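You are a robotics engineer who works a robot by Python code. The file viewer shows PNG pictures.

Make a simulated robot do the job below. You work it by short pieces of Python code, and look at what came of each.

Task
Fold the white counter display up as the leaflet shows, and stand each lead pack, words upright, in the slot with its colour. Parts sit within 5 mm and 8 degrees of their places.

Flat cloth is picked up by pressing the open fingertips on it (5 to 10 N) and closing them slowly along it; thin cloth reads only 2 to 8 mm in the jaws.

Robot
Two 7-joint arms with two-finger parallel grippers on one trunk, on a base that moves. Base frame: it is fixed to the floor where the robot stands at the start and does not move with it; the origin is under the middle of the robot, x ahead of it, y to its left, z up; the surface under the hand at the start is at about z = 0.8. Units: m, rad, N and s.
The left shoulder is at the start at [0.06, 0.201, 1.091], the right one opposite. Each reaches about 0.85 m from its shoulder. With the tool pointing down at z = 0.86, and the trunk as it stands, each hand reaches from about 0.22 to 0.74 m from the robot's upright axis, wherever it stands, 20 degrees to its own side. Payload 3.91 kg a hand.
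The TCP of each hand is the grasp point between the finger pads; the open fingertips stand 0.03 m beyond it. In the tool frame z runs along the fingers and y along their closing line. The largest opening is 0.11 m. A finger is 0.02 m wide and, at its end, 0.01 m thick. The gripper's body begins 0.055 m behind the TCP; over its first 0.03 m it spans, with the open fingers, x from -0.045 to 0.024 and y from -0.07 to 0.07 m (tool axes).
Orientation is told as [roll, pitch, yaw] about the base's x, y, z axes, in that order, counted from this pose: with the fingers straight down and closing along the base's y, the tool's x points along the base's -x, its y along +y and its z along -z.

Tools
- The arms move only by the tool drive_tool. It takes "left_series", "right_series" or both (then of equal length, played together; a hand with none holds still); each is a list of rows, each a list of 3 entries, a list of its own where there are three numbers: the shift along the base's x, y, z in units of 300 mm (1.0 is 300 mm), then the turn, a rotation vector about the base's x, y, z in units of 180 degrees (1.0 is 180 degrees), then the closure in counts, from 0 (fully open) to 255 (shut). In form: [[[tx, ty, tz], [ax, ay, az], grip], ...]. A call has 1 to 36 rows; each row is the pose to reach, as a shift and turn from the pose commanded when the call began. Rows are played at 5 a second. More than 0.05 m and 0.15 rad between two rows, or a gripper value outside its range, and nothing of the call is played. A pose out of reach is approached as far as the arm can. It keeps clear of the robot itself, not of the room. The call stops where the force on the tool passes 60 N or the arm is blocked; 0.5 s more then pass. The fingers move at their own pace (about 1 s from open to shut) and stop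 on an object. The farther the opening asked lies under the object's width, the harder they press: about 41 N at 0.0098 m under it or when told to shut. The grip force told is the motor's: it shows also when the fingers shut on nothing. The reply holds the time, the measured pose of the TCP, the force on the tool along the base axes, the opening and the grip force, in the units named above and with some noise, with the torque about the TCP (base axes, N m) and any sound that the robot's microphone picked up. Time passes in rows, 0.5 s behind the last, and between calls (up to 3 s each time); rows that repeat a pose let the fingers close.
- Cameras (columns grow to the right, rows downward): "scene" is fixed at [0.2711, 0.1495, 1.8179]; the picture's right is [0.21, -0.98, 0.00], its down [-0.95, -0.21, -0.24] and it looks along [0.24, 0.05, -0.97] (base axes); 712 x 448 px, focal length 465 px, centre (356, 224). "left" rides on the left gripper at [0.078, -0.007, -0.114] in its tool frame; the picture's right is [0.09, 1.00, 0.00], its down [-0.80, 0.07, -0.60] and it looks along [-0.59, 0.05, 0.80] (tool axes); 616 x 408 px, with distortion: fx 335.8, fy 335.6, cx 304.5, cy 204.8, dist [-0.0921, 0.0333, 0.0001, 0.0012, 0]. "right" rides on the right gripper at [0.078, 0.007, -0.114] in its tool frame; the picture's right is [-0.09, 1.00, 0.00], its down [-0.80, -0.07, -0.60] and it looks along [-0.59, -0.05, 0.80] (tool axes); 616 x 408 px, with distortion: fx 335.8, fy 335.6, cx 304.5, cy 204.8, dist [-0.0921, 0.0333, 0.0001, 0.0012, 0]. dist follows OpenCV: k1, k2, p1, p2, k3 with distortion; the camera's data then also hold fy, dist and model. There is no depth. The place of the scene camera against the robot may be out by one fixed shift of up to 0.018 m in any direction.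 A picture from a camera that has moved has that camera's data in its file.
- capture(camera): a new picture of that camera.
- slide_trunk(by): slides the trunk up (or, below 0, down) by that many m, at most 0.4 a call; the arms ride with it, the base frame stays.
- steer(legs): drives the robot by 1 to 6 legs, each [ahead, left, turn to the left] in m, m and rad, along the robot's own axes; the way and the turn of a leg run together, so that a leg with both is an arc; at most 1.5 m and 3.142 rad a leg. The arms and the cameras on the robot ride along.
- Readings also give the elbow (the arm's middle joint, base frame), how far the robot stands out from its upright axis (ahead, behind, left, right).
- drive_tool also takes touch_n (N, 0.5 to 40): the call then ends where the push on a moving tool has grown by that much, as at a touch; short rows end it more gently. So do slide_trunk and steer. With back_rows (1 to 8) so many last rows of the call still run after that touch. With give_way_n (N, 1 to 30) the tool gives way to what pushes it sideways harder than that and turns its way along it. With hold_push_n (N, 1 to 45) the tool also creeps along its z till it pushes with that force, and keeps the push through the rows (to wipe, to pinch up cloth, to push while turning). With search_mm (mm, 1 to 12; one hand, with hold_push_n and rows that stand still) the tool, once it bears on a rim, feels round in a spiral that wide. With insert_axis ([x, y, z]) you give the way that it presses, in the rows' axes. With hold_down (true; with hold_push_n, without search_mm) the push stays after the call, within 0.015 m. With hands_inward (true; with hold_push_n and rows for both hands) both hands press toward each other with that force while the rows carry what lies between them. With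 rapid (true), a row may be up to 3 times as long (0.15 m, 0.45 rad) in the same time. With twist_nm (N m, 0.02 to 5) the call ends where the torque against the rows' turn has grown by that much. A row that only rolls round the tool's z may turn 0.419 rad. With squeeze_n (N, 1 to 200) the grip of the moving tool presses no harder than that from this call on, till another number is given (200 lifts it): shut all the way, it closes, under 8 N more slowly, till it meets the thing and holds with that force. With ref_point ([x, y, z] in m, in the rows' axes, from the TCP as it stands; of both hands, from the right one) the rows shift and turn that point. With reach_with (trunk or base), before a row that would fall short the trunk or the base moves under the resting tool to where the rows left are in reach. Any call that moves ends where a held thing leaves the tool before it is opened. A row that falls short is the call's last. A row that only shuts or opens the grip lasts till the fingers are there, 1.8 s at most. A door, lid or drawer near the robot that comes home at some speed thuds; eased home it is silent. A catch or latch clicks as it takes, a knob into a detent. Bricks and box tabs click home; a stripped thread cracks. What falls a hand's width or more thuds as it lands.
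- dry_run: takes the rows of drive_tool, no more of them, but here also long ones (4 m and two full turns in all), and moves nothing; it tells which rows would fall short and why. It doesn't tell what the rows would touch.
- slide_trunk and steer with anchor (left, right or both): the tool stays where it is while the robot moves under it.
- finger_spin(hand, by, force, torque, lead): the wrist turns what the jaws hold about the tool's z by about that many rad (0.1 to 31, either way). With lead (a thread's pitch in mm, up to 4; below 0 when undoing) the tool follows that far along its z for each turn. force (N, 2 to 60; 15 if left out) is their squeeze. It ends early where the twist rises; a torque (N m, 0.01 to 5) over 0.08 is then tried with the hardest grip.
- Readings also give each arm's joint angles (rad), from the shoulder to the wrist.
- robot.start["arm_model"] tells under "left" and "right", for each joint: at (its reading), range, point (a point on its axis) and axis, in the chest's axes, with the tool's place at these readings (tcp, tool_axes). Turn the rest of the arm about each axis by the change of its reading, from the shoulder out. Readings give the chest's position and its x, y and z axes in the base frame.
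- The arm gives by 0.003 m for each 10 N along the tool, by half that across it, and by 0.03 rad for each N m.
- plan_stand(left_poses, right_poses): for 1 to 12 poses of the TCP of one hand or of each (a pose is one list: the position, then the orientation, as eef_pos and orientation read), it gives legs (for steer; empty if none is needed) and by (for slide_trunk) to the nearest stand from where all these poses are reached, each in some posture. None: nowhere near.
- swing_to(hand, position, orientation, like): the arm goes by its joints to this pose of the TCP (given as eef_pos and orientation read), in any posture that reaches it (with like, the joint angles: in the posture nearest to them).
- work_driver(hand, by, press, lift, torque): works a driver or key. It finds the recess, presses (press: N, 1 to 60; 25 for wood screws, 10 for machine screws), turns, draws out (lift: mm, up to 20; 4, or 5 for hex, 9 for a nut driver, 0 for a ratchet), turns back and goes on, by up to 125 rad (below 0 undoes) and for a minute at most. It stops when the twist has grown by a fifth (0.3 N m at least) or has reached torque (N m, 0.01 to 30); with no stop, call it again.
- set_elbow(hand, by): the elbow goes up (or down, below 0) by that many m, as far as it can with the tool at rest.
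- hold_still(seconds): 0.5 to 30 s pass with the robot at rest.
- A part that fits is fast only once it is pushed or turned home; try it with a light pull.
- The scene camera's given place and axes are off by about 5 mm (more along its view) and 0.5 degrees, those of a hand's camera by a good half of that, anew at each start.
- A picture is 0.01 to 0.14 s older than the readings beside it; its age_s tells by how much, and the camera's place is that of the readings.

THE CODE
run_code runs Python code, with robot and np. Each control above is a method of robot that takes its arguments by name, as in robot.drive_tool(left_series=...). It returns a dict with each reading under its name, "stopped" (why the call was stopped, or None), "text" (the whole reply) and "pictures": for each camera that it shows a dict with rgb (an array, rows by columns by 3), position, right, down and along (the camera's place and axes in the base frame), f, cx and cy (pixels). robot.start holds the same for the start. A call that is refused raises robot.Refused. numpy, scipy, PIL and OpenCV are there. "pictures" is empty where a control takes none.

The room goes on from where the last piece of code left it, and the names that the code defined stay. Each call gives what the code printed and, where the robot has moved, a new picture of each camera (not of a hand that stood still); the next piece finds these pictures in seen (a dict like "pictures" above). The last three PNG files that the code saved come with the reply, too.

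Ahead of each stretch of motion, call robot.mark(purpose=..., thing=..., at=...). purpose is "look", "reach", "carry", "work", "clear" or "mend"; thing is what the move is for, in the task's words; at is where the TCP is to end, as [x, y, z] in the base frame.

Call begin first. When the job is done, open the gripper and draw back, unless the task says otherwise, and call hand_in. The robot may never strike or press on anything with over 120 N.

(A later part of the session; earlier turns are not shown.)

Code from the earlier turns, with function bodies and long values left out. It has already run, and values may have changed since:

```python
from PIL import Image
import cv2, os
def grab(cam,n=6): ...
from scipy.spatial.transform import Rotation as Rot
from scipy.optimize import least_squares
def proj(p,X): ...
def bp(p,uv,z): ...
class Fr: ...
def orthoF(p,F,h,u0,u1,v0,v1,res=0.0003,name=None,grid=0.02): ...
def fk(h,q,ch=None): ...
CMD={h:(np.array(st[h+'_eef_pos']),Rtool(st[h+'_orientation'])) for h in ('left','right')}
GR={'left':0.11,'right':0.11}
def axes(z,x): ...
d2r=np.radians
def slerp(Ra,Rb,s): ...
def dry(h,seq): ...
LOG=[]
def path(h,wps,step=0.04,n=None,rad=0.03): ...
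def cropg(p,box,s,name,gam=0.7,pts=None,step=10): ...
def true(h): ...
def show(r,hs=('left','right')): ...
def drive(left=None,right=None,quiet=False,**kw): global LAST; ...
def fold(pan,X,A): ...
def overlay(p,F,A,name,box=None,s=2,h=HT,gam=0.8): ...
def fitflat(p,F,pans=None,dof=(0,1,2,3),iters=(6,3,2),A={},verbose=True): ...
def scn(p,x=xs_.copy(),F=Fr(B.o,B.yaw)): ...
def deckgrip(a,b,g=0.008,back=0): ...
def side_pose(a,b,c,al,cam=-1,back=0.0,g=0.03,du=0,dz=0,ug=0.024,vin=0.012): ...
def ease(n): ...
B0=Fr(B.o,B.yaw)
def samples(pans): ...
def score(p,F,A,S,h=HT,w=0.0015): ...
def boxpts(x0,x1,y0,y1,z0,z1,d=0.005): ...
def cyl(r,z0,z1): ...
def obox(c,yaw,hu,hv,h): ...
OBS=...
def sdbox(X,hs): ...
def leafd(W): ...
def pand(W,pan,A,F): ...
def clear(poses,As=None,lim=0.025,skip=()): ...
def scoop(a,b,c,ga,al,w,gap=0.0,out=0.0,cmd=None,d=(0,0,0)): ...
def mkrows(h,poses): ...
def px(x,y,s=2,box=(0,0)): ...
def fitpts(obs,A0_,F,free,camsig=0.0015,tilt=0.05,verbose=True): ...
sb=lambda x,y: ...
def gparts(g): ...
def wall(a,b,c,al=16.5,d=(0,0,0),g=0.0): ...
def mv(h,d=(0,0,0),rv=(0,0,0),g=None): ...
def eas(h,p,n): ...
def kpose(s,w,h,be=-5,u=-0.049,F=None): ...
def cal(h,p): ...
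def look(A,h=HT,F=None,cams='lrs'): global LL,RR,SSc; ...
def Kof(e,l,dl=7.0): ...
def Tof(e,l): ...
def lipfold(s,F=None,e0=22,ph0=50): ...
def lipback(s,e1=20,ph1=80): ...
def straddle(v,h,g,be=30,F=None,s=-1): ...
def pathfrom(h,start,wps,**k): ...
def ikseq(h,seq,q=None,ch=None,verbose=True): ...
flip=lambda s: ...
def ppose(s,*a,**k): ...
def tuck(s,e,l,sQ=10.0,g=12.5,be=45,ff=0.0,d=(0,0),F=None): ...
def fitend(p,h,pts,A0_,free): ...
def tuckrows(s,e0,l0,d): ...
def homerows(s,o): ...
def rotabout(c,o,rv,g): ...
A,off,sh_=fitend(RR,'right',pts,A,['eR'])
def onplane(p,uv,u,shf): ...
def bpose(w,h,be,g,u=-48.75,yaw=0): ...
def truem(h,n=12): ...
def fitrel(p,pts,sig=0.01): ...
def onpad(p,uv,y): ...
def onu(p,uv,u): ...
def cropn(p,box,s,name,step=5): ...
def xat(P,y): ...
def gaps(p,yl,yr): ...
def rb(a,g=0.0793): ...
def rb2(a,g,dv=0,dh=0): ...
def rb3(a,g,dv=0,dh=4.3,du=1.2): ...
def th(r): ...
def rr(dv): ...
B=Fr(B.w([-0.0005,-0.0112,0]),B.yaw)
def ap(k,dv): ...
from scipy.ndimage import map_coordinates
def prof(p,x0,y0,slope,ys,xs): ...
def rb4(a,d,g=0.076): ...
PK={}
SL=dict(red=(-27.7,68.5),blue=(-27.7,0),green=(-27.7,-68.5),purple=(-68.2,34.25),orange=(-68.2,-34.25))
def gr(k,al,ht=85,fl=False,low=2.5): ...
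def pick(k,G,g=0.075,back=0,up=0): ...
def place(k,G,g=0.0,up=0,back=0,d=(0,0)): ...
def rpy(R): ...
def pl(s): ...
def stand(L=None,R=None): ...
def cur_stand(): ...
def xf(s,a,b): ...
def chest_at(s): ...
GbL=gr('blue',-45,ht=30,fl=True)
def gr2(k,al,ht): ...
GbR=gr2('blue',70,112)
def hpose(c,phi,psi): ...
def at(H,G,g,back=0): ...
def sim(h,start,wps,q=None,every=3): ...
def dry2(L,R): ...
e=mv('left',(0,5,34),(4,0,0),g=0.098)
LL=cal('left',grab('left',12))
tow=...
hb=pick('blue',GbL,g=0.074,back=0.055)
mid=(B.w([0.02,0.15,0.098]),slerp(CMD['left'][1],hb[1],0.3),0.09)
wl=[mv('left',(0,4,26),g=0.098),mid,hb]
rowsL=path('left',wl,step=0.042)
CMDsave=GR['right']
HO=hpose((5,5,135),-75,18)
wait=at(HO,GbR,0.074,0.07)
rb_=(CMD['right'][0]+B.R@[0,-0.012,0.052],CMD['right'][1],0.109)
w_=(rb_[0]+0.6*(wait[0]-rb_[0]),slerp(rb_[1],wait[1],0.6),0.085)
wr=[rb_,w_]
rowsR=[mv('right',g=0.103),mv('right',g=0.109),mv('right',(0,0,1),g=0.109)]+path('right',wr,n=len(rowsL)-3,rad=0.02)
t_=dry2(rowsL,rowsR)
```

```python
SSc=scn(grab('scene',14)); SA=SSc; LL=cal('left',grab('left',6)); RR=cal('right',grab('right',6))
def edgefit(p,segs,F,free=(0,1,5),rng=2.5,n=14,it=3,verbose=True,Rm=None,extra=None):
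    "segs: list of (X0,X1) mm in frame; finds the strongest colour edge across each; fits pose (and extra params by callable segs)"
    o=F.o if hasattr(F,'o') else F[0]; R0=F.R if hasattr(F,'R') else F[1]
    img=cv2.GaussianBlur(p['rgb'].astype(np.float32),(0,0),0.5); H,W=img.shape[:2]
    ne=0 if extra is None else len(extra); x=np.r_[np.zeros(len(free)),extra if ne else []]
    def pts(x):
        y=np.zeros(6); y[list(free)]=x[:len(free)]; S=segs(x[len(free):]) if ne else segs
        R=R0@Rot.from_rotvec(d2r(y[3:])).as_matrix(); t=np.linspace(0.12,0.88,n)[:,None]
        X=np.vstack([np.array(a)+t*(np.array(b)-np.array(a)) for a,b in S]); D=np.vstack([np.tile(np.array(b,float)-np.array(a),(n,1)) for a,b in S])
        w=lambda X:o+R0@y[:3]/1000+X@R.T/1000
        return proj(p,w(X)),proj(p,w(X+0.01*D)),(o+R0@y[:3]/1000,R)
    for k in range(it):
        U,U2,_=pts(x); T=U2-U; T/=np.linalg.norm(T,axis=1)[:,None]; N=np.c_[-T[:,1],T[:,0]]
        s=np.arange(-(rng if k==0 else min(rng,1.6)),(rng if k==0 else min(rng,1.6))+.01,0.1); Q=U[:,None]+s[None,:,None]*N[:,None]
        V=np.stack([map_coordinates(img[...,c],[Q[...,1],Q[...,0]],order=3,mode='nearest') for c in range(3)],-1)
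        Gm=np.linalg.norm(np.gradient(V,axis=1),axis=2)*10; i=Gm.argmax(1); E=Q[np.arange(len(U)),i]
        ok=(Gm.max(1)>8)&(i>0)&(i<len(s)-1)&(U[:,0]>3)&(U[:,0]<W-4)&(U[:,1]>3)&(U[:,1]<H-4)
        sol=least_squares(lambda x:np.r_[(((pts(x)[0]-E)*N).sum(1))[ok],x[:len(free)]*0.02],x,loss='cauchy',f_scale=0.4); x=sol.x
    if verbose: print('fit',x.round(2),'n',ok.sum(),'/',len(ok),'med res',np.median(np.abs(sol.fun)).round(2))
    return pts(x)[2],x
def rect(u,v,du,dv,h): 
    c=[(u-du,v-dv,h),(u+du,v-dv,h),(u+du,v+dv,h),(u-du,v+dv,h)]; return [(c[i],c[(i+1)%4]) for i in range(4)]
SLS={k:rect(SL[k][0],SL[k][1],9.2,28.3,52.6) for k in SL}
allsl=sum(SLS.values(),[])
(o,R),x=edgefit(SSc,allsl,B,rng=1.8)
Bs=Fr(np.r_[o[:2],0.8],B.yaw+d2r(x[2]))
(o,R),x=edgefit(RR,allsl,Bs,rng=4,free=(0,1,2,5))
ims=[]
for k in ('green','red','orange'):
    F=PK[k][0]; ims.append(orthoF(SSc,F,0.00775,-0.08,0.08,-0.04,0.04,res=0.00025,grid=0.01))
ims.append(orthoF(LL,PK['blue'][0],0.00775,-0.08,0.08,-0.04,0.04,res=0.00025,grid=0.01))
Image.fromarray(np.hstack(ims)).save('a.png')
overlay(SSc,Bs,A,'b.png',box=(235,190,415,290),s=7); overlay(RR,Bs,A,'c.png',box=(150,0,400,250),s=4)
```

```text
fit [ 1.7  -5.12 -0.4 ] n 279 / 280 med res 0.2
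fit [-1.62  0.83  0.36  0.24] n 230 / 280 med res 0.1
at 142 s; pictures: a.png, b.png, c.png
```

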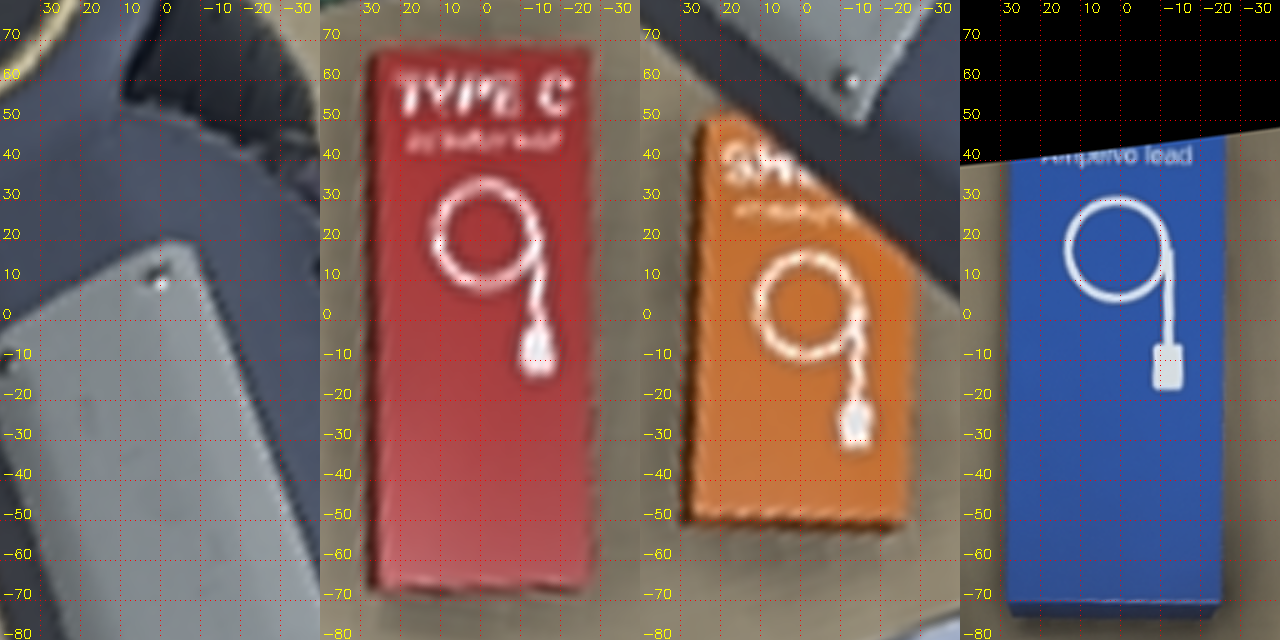

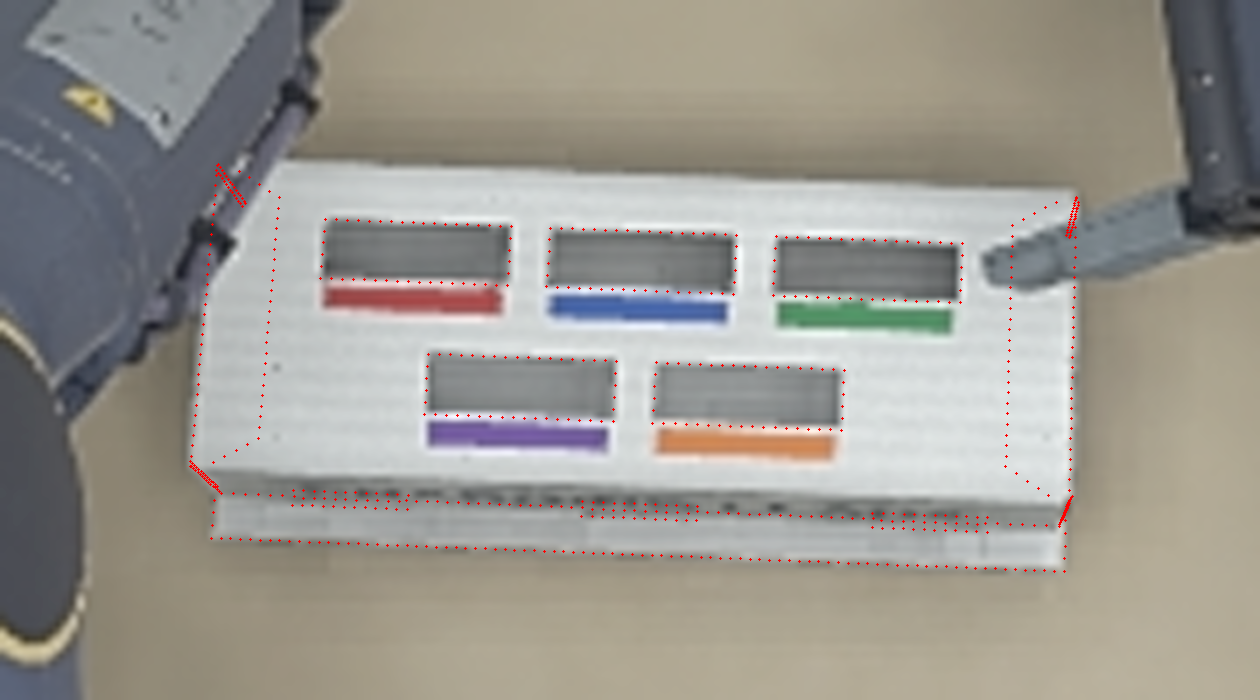

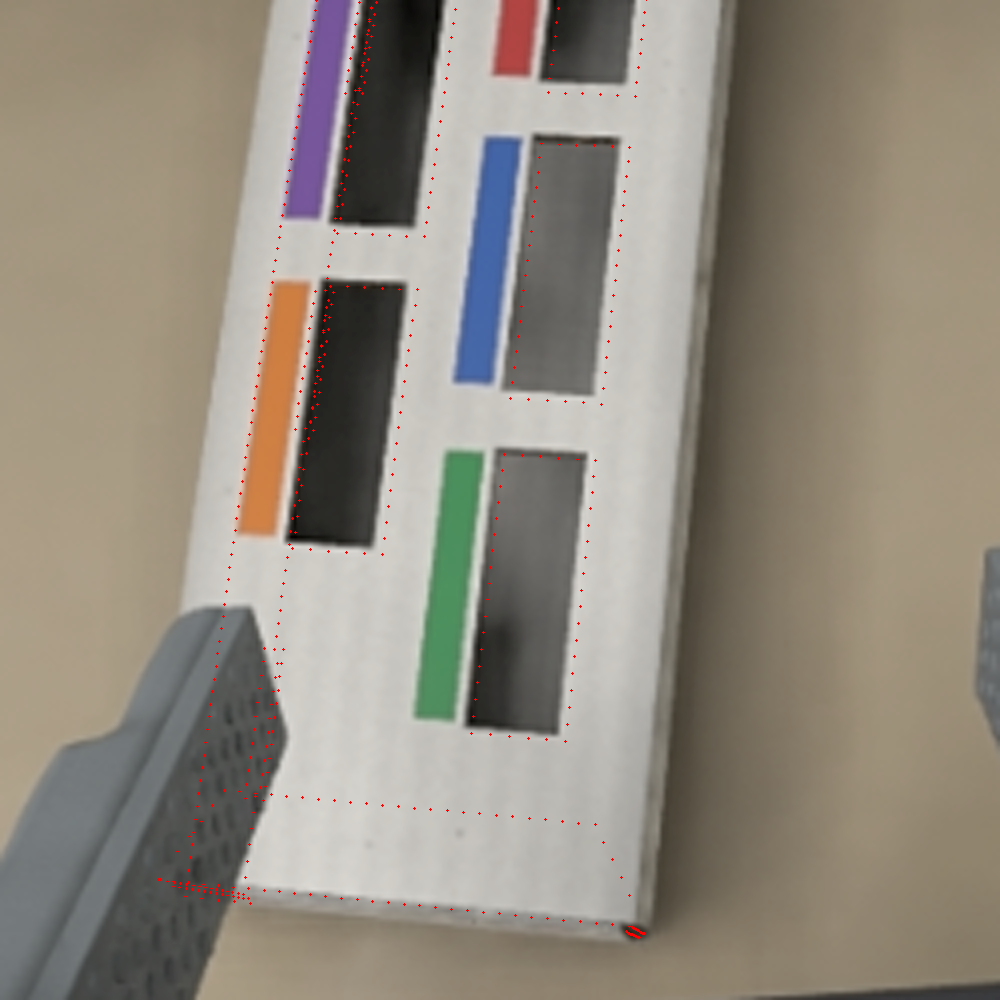

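```python
B=Fr(Bs.w([-0.0006,0.0003,0]),Bs.yaw+d2r(0.1))
def adj(k,du,dv,dy):
    F=PK[k][0]; PK[k]=(Fr(F.w([du/1000,dv/1000,0]),F.yaw+d2r(dy)),PK[k][1]); OBS[k]=(PK[k][0],OBS[k][1])
adj('red',1.2,0,0); adj('orange',1.3,-1.2,-2); adj('blue',-3,1.0,-0.1)
robot.mark(purpose='reach',thing='lead packs (step nearer to reach them)',at=list(map(float,pick('blue',GbL)[0])))
pre={h:true(h) for h in CMD}
r=robot.steer(legs=[[0.075,0.0,0.475]],anchor='both'); LAST=r; LOG.append(r); print(r['text']); show(r)
```

```text
time_s: 146.1
left_eef_pos: [0.6326, 0.4189, 0.8733]
left_orientation: [0.001, 0.785, -2.751]
left_contact_force: [-0.8, 0.6, 0.2]
left_torque: [-0.02, 0.02, -0.01]
left_opening: 0.0741
left_grasp_force: 0.1
left_joint angles: [-0.283, 1.108, -0.237, 1.438, -2.279, 0.195, -0.892]
left_elbow: [0.3039, 0.3328, 1.2616]
right_eef_pos: [0.5336, 0.1426, 0.9633]
right_orientation: [-0.019, 0.758, -1.246]
right_contact_force: [-0.4, 0.4, 0.5]
right_torque: [-0.02, -0.02, -0.01]
right_opening: 0.0861
right_grasp_force: 0.1
right_joint angles: [-0.002, 0.606, -0.105, 1.862, 0.724, 0.749, 1.061]
right_elbow: [0.4355, -0.1266, 1.3547]
trunk travel left (down, up): [-0.535, 0.055]
robot x, y, heading: [0.0724, 0.0187, 0.479]
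stands out: [0.714, 0.287, 0.289, 0.36]
chest position: [0.0758, 0.019, 1.0913]
chest axes: [[0.8858, 0.464, -0.0025], [-0.464, 0.8858, 0.0005], [0.0024, 0.0007, 1.0]]
t 146.1 stopped: None {}
  left tcpB [148.1 137.8  73.3] err [-0.9  0.8  3.6] rot [ 0.001 -0.002  0.004] F [-0.7  0.7  0.2] T [-0.016  0.023 -0.01 ] open 0.0741 g 0.1 q [-0.28  1.11 -0.24  1.44 -2.28  0.2  -0.89]
  right tcpB [   2.4 -116.9  164.7] err [ 0.9  1.6 -0.3] rot [0.004 0.    0.005] F [-0.3  0.5  0.5] T [-0.023 -0.016 -0.01 ] open 0.0861 g 0.1 q [-0.    0.61 -0.1   1.86  0.72  0.75  1.06]
at 146 s; pictures: scene, right, left
```

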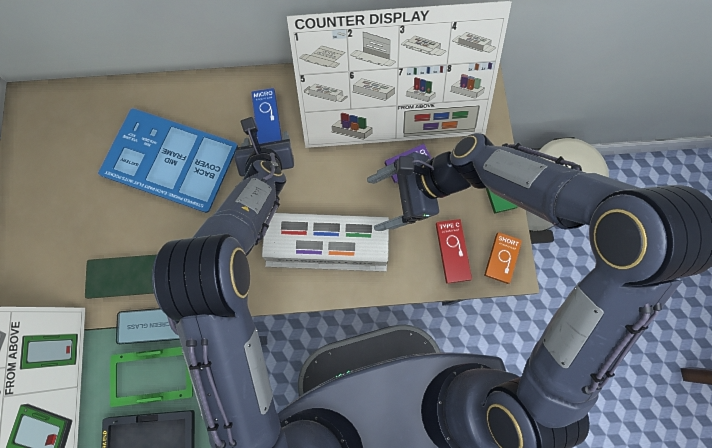

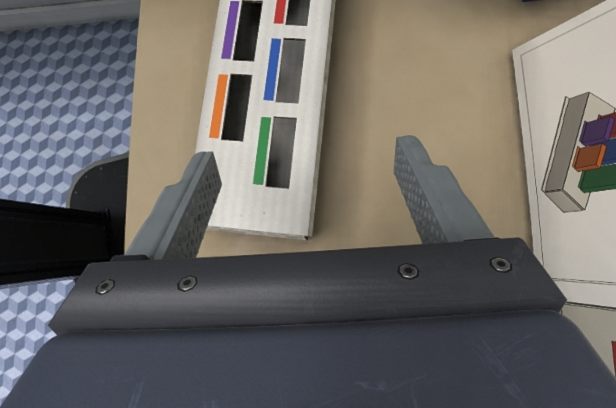

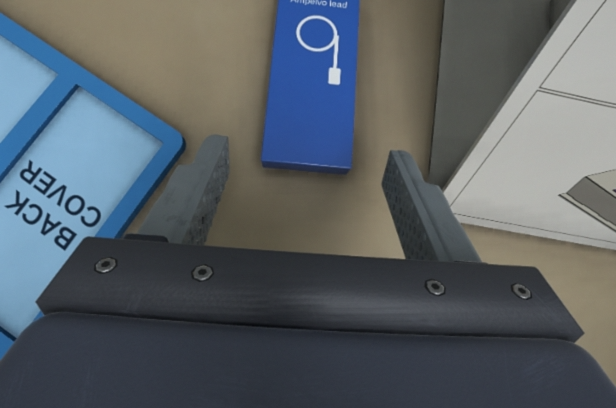

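```python
for h in CMD: CMD[h]=true(h); print(h,(fk(h,LAST[h+'_joint angles'])[0]-CMD[h][0]).round(4))
LL=cal('left',grab('left',6)); RR=cal('right',grab('right',6))
edgefit(RR,allsl,B,rng=4,free=(0,1,2,5))
def pseg(L,W=53.5,T=15.5,top=None):
    a=L/2; t=a if top is None else top
    return [((-a,W/2,T/2),(t,W/2,T/2)),((-a,-W/2,T/2),(t,-W/2,T/2)),((-a,-W/2,T/2),(-a,W/2,T/2)),((-a,-W/2,-T/2),(-a,W/2,-T/2))]
edgefit(LL,lambda e:pseg(133,e[0],e[1],top=35),PK['blue'][0],rng=3,extra=[53.5,15.5])
cropg(LL,(250,140,370,190),10,'a.png',gam=0.6)
```

```text
left [-0.0016 -0.0016  0.0008]
right [ 0.0006 -0.0001 -0.0003]
fit [-1.77  0.45  0.97  0.05] n 234 / 280 med res 0.1
fit [-0.68 -1.46 -0.48 53.75 15.4 ] n 56 / 56 med res 0.1
at 146 s; pictures: a.png
```

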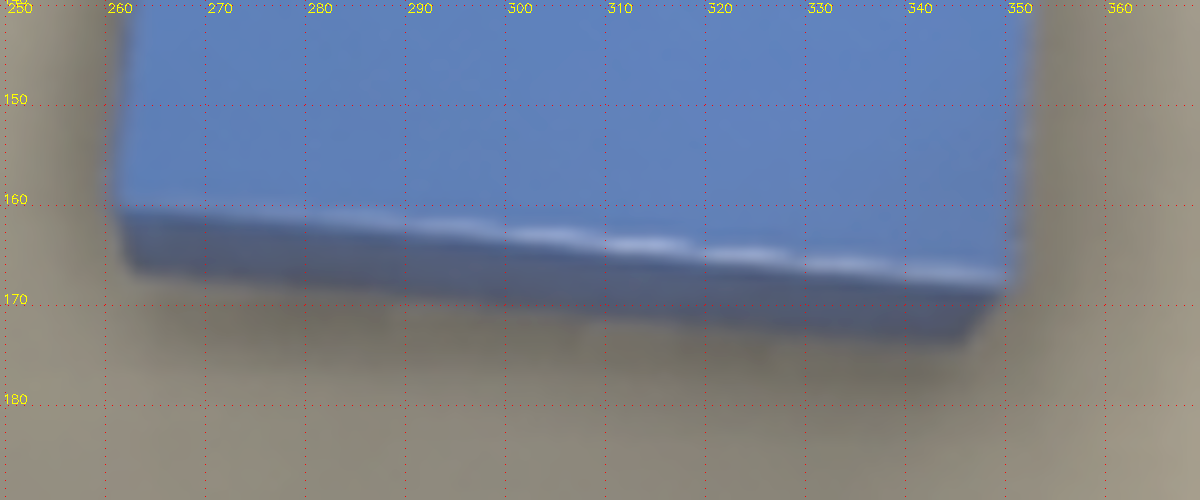

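```python
adj('blue',-0.7,-1.5,-0.4)
pk=pick('blue',GbL,g=0.072)
r1=path('left',[pk],step=0.025)+[(pk[0],pk[1],0.0)]
ho=at(HO,GbL,0.0); wait=at(HO,GbR,0.074,0.055)
wl=[pick('blue',GbL,g=0.0,up=0.035,back=0.01),ho]
r2=pathfrom('left',r1[-1],wl,step=0.04,rad=0.025)
clear(pathfrom('left',r1[-1],wl,step=0.01,rad=0.025),A,skip=('blue',))
r2R=path('right',[wait],n=6); r2R=[(CMD['right'][0],CMD['right'][1],GR['right'])]*(len(r2)-6)+r2R
t_=dry2(r1+r2,[r2R[0]]*len(r1)+r2R); print(len(r1),len(r2),t_)
if t_.startswith('every'):
    robot.mark(purpose='reach',thing='blue lead pack',at=list(map(float,pk[0])))
    r=drive(left=r1,squeeze_n=16)
    if 0.049<r['left_opening']<0.056 and not r['stopped']:
        robot.mark(purpose='carry',thing='blue lead pack',at=list(map(float,ho[0])))
        r=drive(left=r2,right=r2R)
```

```text
clear: {'fing/table': (6.0, 0)}
5 15 every row is in reach
t 149.2 stopped: None {}
  left tcpB [182.3 148.5  28.9] err [-1.1  3.9 -1.9] rot [-0.001  0.002 -0.002] F [-0.4 -0.5  0.1] T [ 0.049 -0.008  0.01 ] open 0.0527 g 13.4 q [-0.25  1.28 -0.28  1.22 -2.24  0.11 -0.92]
  right tcpB [   2.2 -116.7  165. ] err [-0.2  0.2  0.3] rot [ 0. -0.  0.] F [0.3 0.7 1. ] T [ 0.017  0.038 -0.02 ] open 0.0861 g 0.1 q [-0.    0.61 -0.1   1.86  0.72  0.75  1.06]
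t 153.3 stopped: None {}
  left tcpB [-15.7  76.9 137.1] err [-2.6  5.  -1.2] rot [-0.003  0.006 -0.   ] F [-0.1 -0.5 -0.6] T [ 0.036 -0.026  0.   ] open 0.0527 g 13.1 q [ 0.4   0.93  0.32  1.56 -2.56 -0.96 -2.18]
  right tcpB [ 31.6 -92.8 193.9] err [-1.   2.6 -2.9] rot [-0.002  0.004  0.   ] F [-0.  -0.6  0.7] T [ 0.033  0.015 -0.03 ] open 0.0744 g 0.1 q [ 0.05  0.67 -0.05  1.67  0.74  0.96  1.03]
at 153 s; pictures: scene, right, left
```

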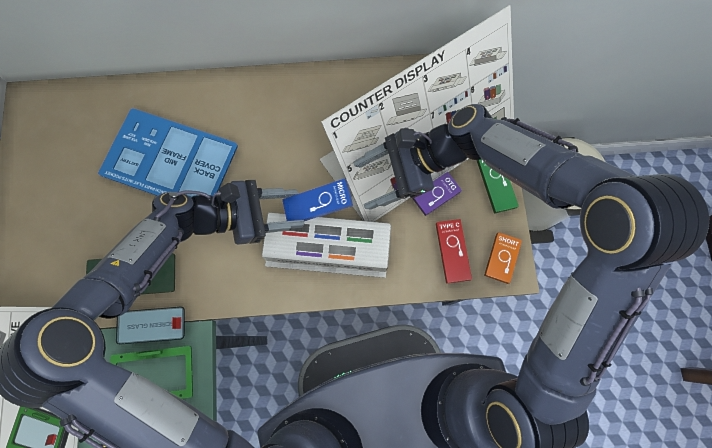

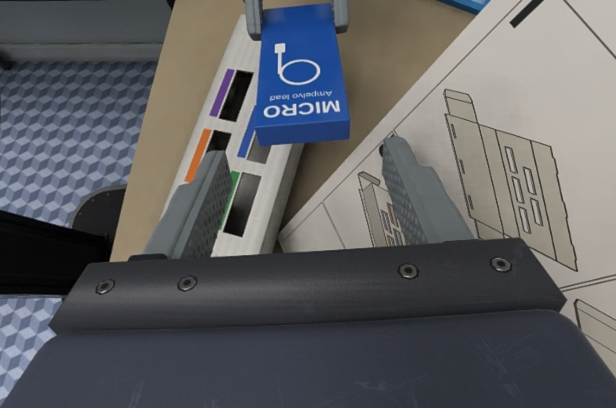

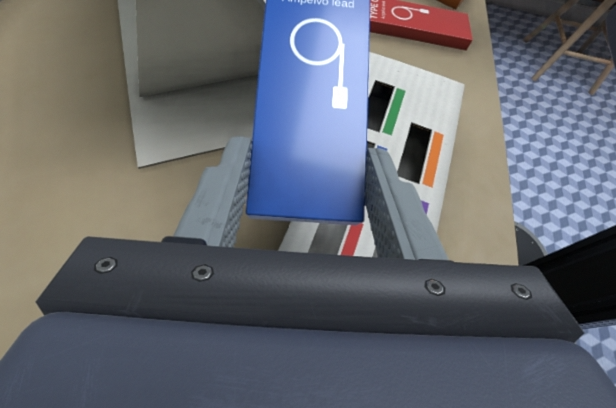

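```python
SSc=scn(grab('scene',14)); SB=SSc; LL=cal('left',grab('left',6)); RR=cal('right',grab('right',6)); LB,RB=LL,RR
cropg(SSc,(250,0,550,300),4,'a.png',gam=0.9,step=20)
cropg(LL,(0,0,616,300),2.5,'b.png',gam=0.8,step=50)
cropg(RR,(0,0,616,408),2.5,'c.png',gam=0.8,step=50)
def packpts(k): return boxpts(-PK[k][1]/2,PK[k][1]/2,-.0268,.0268,-.00775,.00775,0.005)
for i,s in enumerate(r2):
    W=s[0]+((packpts('blue')-GbL[0])@GbL[1])@s[1].T; print(i,round(leafd(W).min()*1000,1),end='; ')
print(r['text'][-300:])
```

```text
0 48.4; 1 48.2; 2 39.9; 3 21.8; 4 -0.9; 5 -5.5; 6 5.6; 7 24.5; 8 50.2; 9 77.4; 10 105.9; 11 135.5; 12 166.2; 13 184.8; 14 191.0; out the tool's z of: [2.094, -5.411]
trunk travel left (down, up): [-0.535, 0.055]
robot x, y, heading: [0.0723, 0.0187, 0.479]
stands out: [0.573, 0.287, 0.445, 0.366]
chest position: [0.0734, 0.0192, 1.0907]
chest axes: [[0.8859, 0.4638, -0.0024], [-0.4638, 0.8859, -0.0002], [0.0021, 0.0013, 1.0]]
at 153 s; pictures: a.png, b.png, c.png
```

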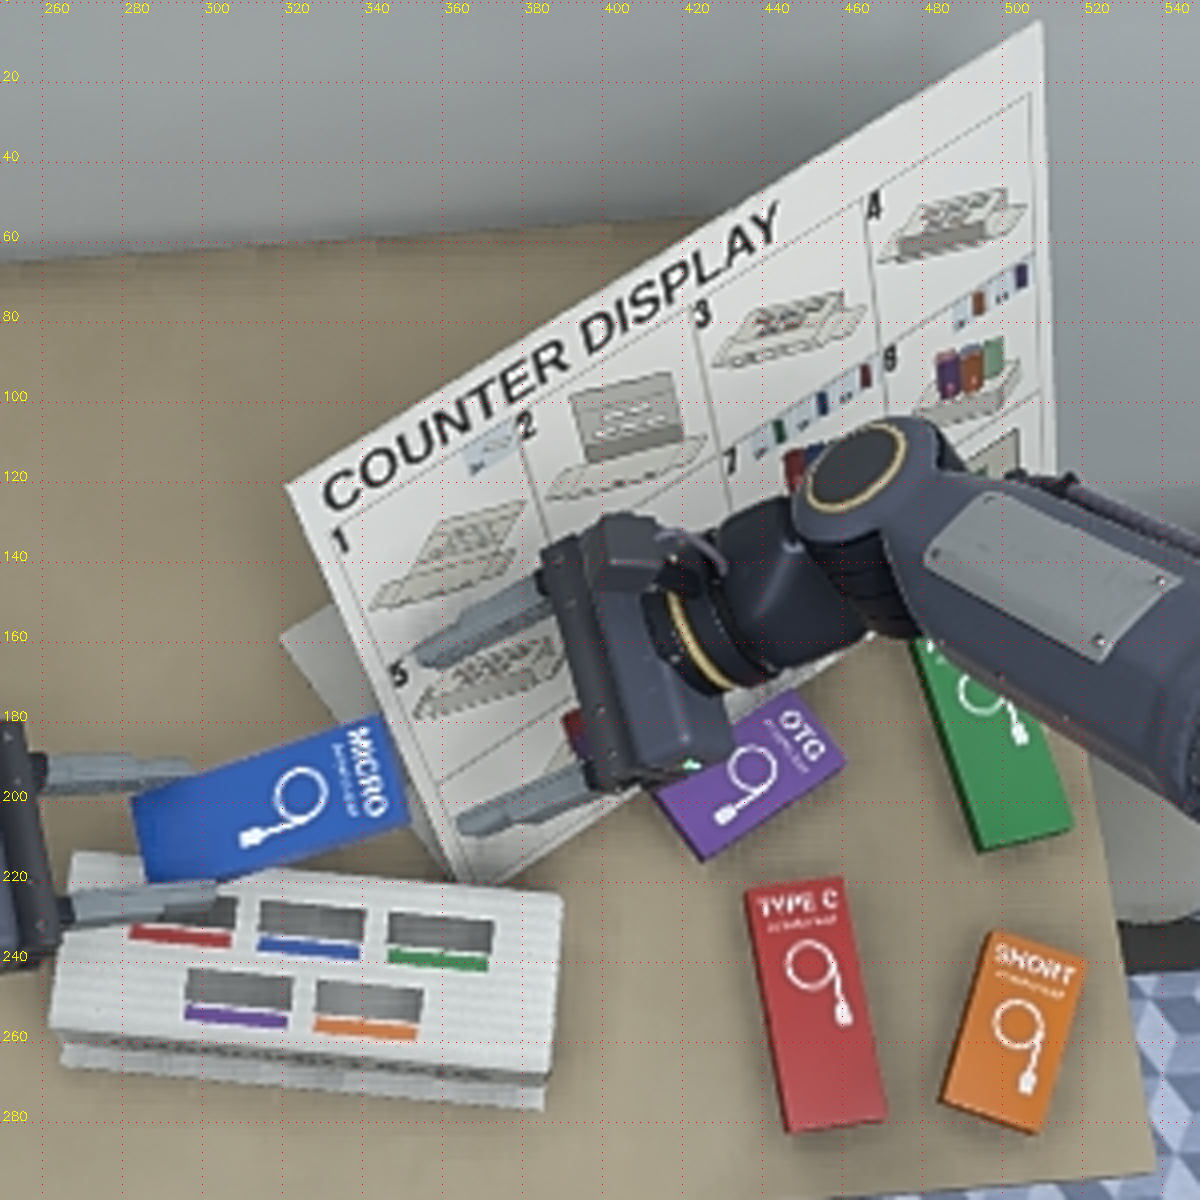

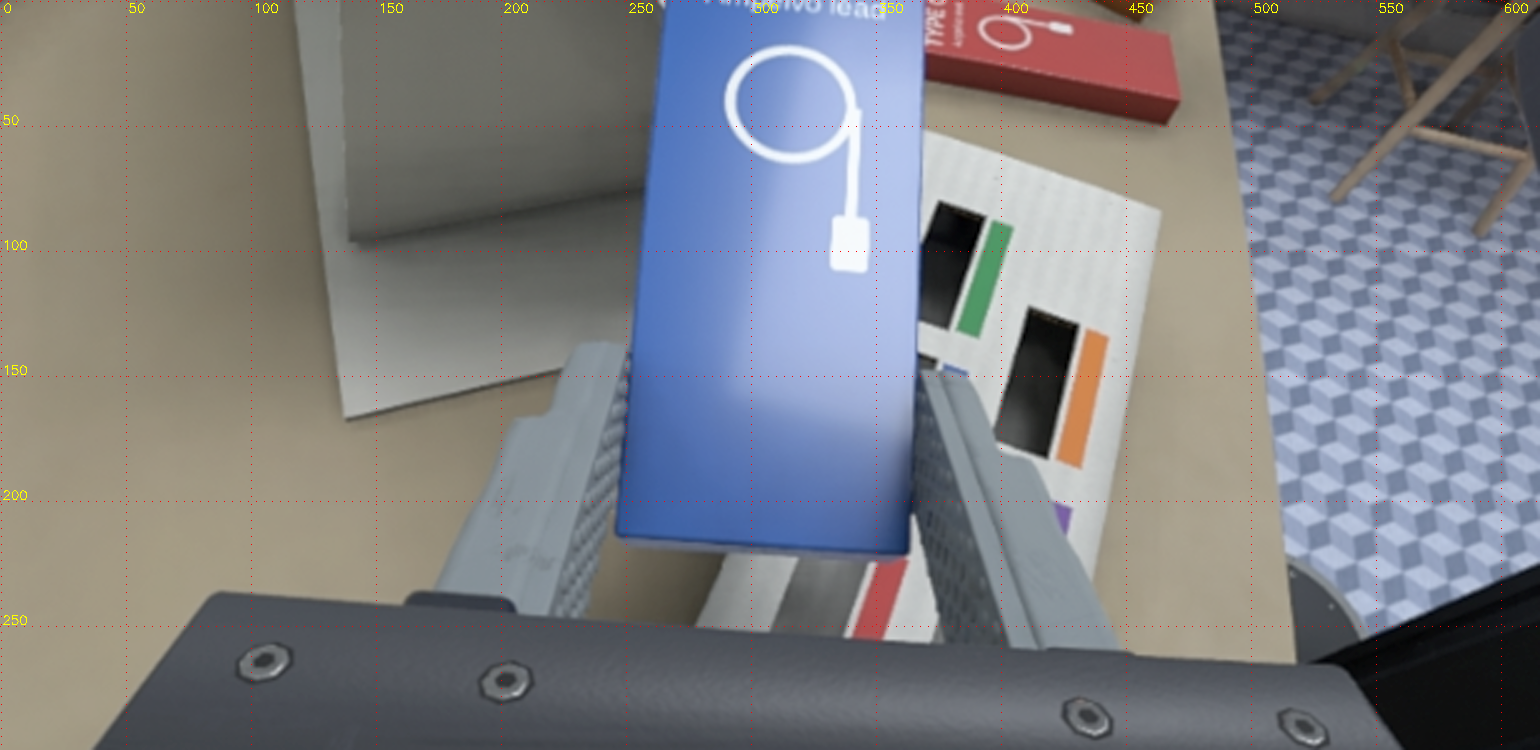

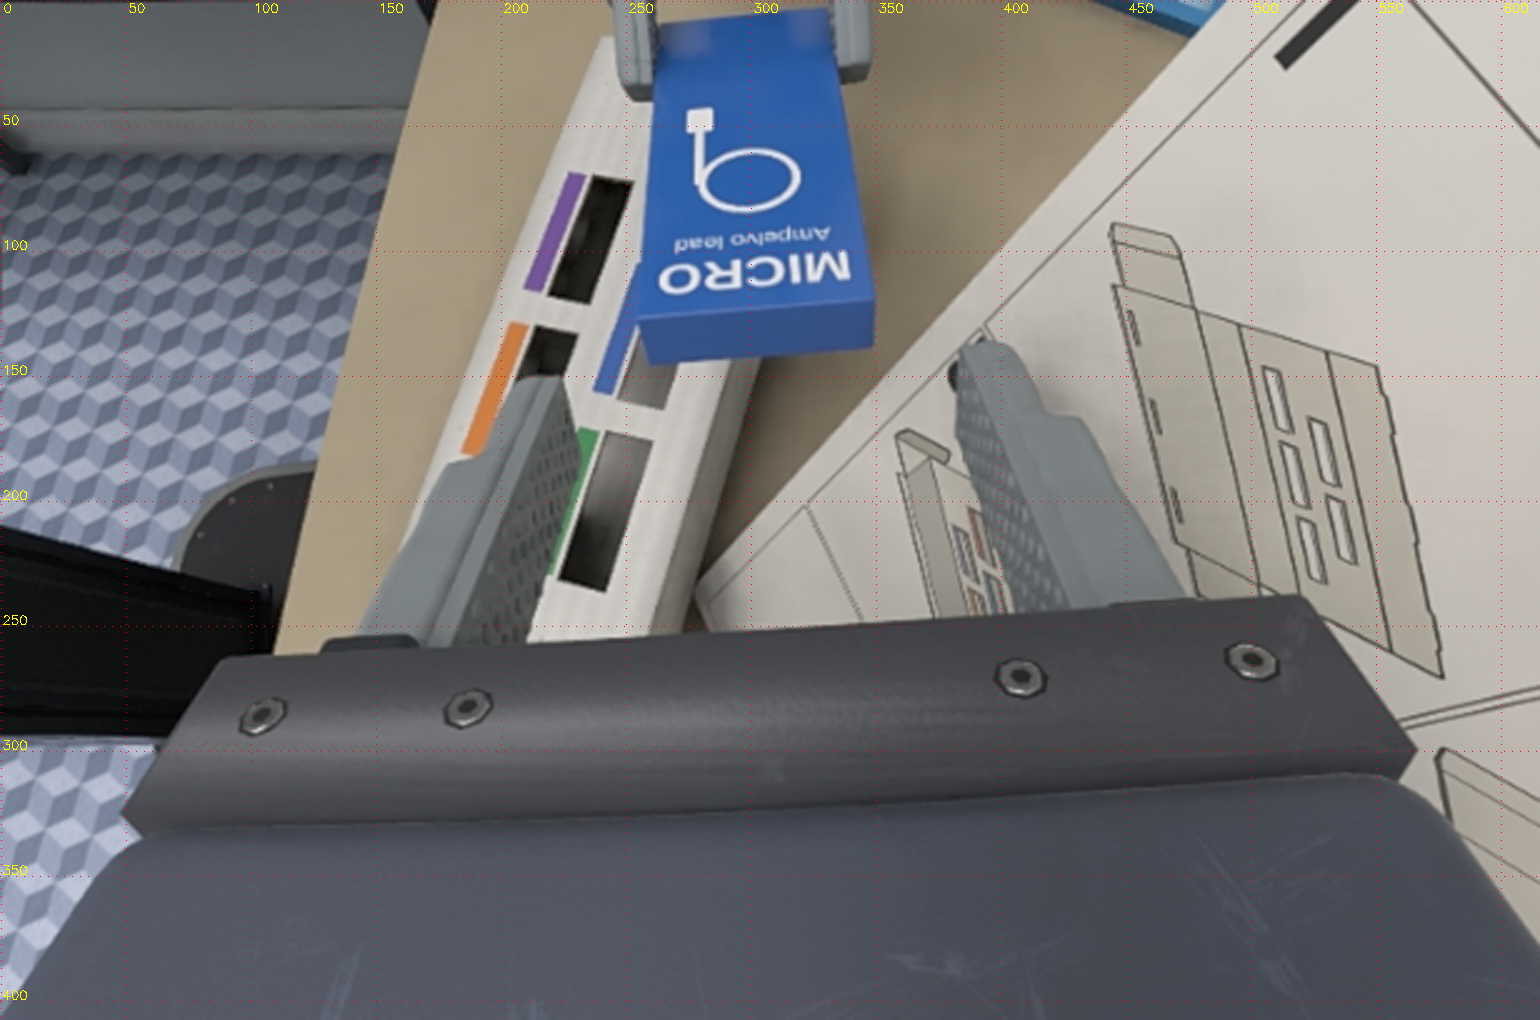

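```python
def Frm(u,v,yaw): return Fr(B0.w([u/1000,v/1000,0]),B0.yaw+d2r(yaw))
obs=[(SA,0,'tl',(287,16.3)),(SA,0,'tr',(511.3,0.8)),(SA,0,'bl',(305.6,147.2)),(SA,0,'br',(485,134.3)),(SB,1,'tl',(320.3,121)),(SB,1,'tr',(509.6,4.3)),(SB,1,'kl',(319,158.5)),(RB,1,'bl',(277.5,235)),(LB,1,'kl',(137,167))]
def LP(x): W_,D,H,K=x[6:]; return dict(tl=(D,W_/2,H),tr=(D,-W_/2,H),bl=(0,W_/2,3),br=(0,-W_/2,3),kl=(K,W_/2,2))
def f(x):
    F=[Frm(*x[:3]),Frm(*x[3:6])]; P=LP(x)
    return np.concatenate([(proj(p,F[i].w(np.array([P[k]])/1000))[0]-uv)*(0.3 if 'dist' in p else 1) for p,i,k,uv in obs])
s=least_squares(f,[200,-172,0,100,-250,25,428,163,250,170]); xl=s.x; print(xl.round(1),s.fun.round(1))
LF0=Frm(*xl[:3]); LF=Frm(*xl[3:6]); LW,LD,LH,LK=xl[6:]/1000
for uv in ((139,96),(257,75)): print('rib',(LF.l(np.ravel(bp(LB,uv,0.802)))*1000).round(0))
LA=np.arctan2(LH,LD); LLn=np.hypot(LH,LD)
def leafd(W,F=None):
    X=(F or LF).l(W); Xc=X-[LD/2,0,LH/2]
    Y=np.c_[Xc[:,0]*np.cos(LA)+Xc[:,2]*np.sin(LA),Xc[:,1],-Xc[:,0]*np.sin(LA)+Xc[:,2]*np.cos(LA)+0.002]
    return np.minimum(sdbox(Y,np.array([LLn/2,LW/2,0.002])),sdbox(X-[LK/2,0,0.001],np.array([LK/2,LW/2,0.0015])))
print('centre moved',np.linalg.norm(LF.w([0.08,0,0])-LF0.w([0.08,0,0])),np.degrees(LA))
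(o,R),x=edgefit(SB,SLS['green']+SLS['blue']+SLS['orange']+SLS['purple'],Fr(B.w([-0.005,0,0]),B.yaw-d2r(2.8)),rng=2.5)
Bn=Fr(np.r_[o[:2],0.8],B.yaw+d2r(x[2]-2.8))
edgefit(RB,SLS['green']+SLS['purple'],Bn,rng=4,free=(0,1,5))
overlay(SB,Bn,A,'b.png',box=(235,190,415,290),s=7)
Hp=(true('left')[0]-true('left')[1]@GbL[1].T@GbL[0],true('left')[1]@GbL[1].T)
def tseg(L,W=53.7,T=15.4):
    a=L/2; return [((-25,W/2,T/2),(a,W/2,T/2)),((-25,-W/2,T/2),(a,-W/2,T/2)),((a,-W/2,T/2),(a,W/2,T/2)),((a,-W/2,-T/2),(a,W/2,-T/2)),((-a,-W/2,T/2),(-a,W/2,T/2)),((a,W/2,-T/2),(a,W/2,T/2))]
Hr,x=edgefit(RB,tseg(133),Hp,rng=7,free=(0,1,2,4,5),it=4)
def drawseg(p,segs,H,name,box,s=5,gam=0.7,more=()):
    P=[]
    for S,Hh in ((segs,H),)+tuple(more):
        o=Hh.o if hasattr(Hh,'o') else Hh[0]; R=Hh.R if hasattr(Hh,'R') else Hh[1]
        for a,b in S: P+=list(proj(p,o+np.linspace(a,b,max(3,int(np.linalg.norm(np.subtract(a,b))/4)))@R.T/1000))
    cropg(p,box,s,name,gam=gam,pts=P,step=20)
drawseg(RB,tseg(133),Hr,'a.png',(220,0,400,170))
clear([(*true('right'),0.074)],A)
```

```text
[ 194.8 -171.9   -0.8  100.6 -266.9   28.9  420.9  149.   265.7  192.1] [-0.4 -0.3  0.2 -0.   0.1  0.3  0.2  0.1  0.3 -0.1 -0.2  0.4 -0.2  0.4  0.7  0.5 -0.3  0.1]
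rib [181. 126.   2.]
rib [ 60. 128.   2.]
centre moved 0.11794404225394654 60.70824907159751
fit [-0.9  -4.96 -0.3 ] n 222 / 224 med res 0.21
fit [-2.6   1.89 -0.01] n 112 / 112 med res 0.1
fit [-1.94 -0.65  1.38  1.26  0.2 ] n 82 / 84 med res 0.1
clear: {'fing/leaflet': (13.5, 0)}
at 153 s; pictures: b.png, a.png
```

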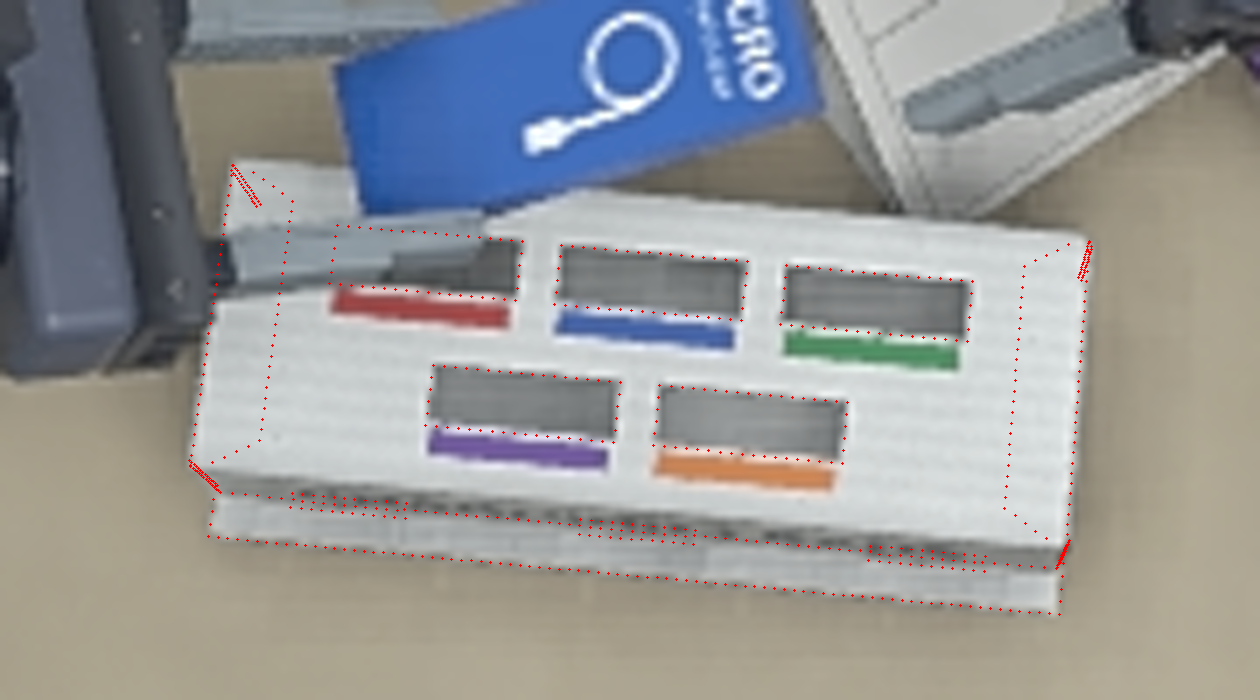

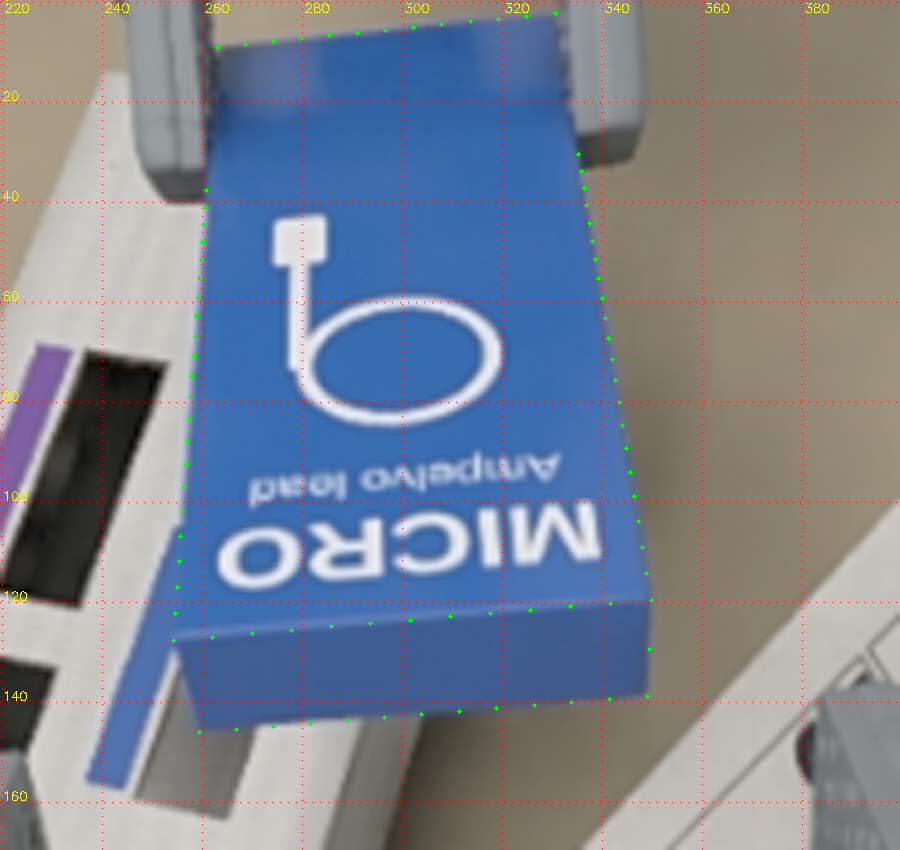

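```python
B=Fr(Bn.w([-0.0022,0.0014,0]),Bn.yaw)
def packfit(p,k,guess=None,rng=2):
    F=guess or PK[k][0]; L=PK[k][1]*1000
    (o,R),x=edgefit(p,rect(0,0,L/2,26.85,7.7),F,rng=rng); return Fr(o,F.yaw+d2r(x[2]))
c=np.ravel(bp(SB,(436.5,193),0.8155)); c[2]=0.80775
PK['purple']=(Fr(c,LF.yaw-np.pi/2),0.098); adj('purple',0,0,0)
orthoF(SB,PK['purple'][0],0.00775,-0.08,0.08,-0.04,0.04,res=0.00025,grid=0.01,name='a.png')
PLACED=[]
def clr(poses,held=None,skip=(),lim=0.03,other=None,LFs=None):
    best={}
    for i,(p,R,g) in enumerate(poses):
        parts=gparts(max(g,0.053) if held else g)
        if held: parts['PACK']=(packpts(held[0])-held[1][0])@held[1][1]
        if other is not None:
            from scipy.spatial import cKDTree
            so=other[min(i,len(other)-1)]; T=cKDTree(so[0]+np.vstack(list(gparts(so[2]).values()))@so[1].T)
        for k,X in parts.items():
            W=p+X@R.T; D={'table':W[:,2]-0.8,'leaflet':leafd(W,LFs[i] if LFs else None),'wall':0.422-B0.l(W)[:,0],'box':sdbox(B.l(W)-[-0.049,0,0.0263],np.array([0.0485,0.134,0.0263]))}
            for n,(F,hs) in OBS.items():
                if held and n==held[0]: continue
                if n in PLACED: D[n]=sdbox(B.l(W)-[SL[n][0]/1000,SL[n][1]/1000,0.0025+PK[n][1]/2],np.array([0.0077,0.0268,PK[n][1]/2]))
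                else: D[n]=sdbox(F.l(W),hs)
            if other is not None: D['otherhand']=T.query(W[::3])[0]
            for n,d in D.items():
                if n in skip: continue
                m=d.min()
                if m<lim and m<best.get((k,n),(9,))[0]: best[(k,n)]=(m,i)
    print('clr(%d):'%len(poses),{k[0]+'/'+k[1]:(round(float(v[0])*1000,1),v[1]) for k,v in best.items()})
def cmdfor(h,s):
    "commanded pose that brings the measured pose to s, with the present offset"
    t,R=true(h); return (s[0]+CMD[h][0]-t,CMD[h][1]@R.T@s[1],s[2])
tg=at(Hr,GbR,0.068)
clr(pathfrom('right',(*true('right'),0.074),[tg],step=0.005),skip=('blue',),other=[(*true('left'),0.053)])
def lgrip(F,s,depth,g,be=0,back=0,fl=False):
    "pinch on the leaflet's left edge, s m up the board, tips depth m in; be: lean of the tool down along the board"
    e=np.array([np.cos(LA),0,np.sin(LA)]); n=np.array([-np.sin(LA),0,np.cos(LA)]); b=d2r(be)
    z=np.array([0,-1,0])*np.cos(b)-e*np.sin(b); x=e*np.cos(b)+np.array([0,-1,0])*np.sin(b)
    return (F.w(e*s-0.001*n+[0,LW/2-depth,0]-(0.03+back)*z),F.R@axes(z,-x if fl else x),g)
for s_,be in ((0.12,20),(0.15,30),(0.10,35)):
    print(s_,be)
    ws=[mv('left',(-10,40,15)),lgrip(LF,s_,0.035,0.04,be,back=0.07),lgrip(LF,s_,0.035,0.04,be),lgrip(LF0,s_,0.035,0.0,be),lgrip(LF0,s_,0.035,0.04,be,back=0.07)]
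    for w in ws[1:]: print((B.l(w[0])*1000).round(0),end=' '); clr([w],skip=('leaflet','blue'))
    print(dry('left',ws)['text'])
```

```text
clr(14): {'fing/leaflet': (-1.9, 11), 'body/leaflet': (9.1, 13)}
0.12 20
[ 25.  13. 134.] clr(1): {}
[ 57. -46. 113.] clr(1): {}
[241.  78. 113.] clr(1): {}
[242. 145. 134.] clr(1): {}
left hand would fall short: row 4, 5 (row 4: joint 4 at its end (1 is at the shoulder); short by 0.082 m and 0.192 rad; no clear posture reaches the last pose from here; it does with the base 0.2 m ahead and 0.0 to the left; with reach_with the robot looks for a place from which the rows are in reach)
0.15 30
[ 47.  21. 174.] clr(1): {}
[ 72. -36. 143.] clr(1): {}
[259.  79. 143.] clr(1): {}
[265. 142. 174.] clr(1): {'body/wall': (27.0, 0), 'cam/wall': (26.8, 0), 'wrist/wall': (14.6, 0)}
left hand would fall short: row 4, 5 (row 4: joint 4 at its end (1 is at the shoulder); short by 0.1 m and 0.244 rad; no clear posture reaches the last pose from here; it does with the base 0.3 m ahead and 0.0 to the left; with reach_with the robot looks for a place from which the rows are in reach)
0.1 35
[ 34.   4. 137.] clr(1): {}
[ 55. -52. 102.] clr(1): {}
[236.  74. 102.] clr(1): {}
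[245. 134. 137.] clr(1): {'wrist/wall': (28.3, 0)}
left hand would fall short: row 4, 5 (row 4: the arm is stretched; short by 0.094 m and 0.227 rad; no clear posture reaches the last pose from here; it does with the base 0.2 m ahead and 0.0 to the left; with reach_with the robot looks for a place from which the rows are in reach)
at 153 s; pictures: scene, a.png
```

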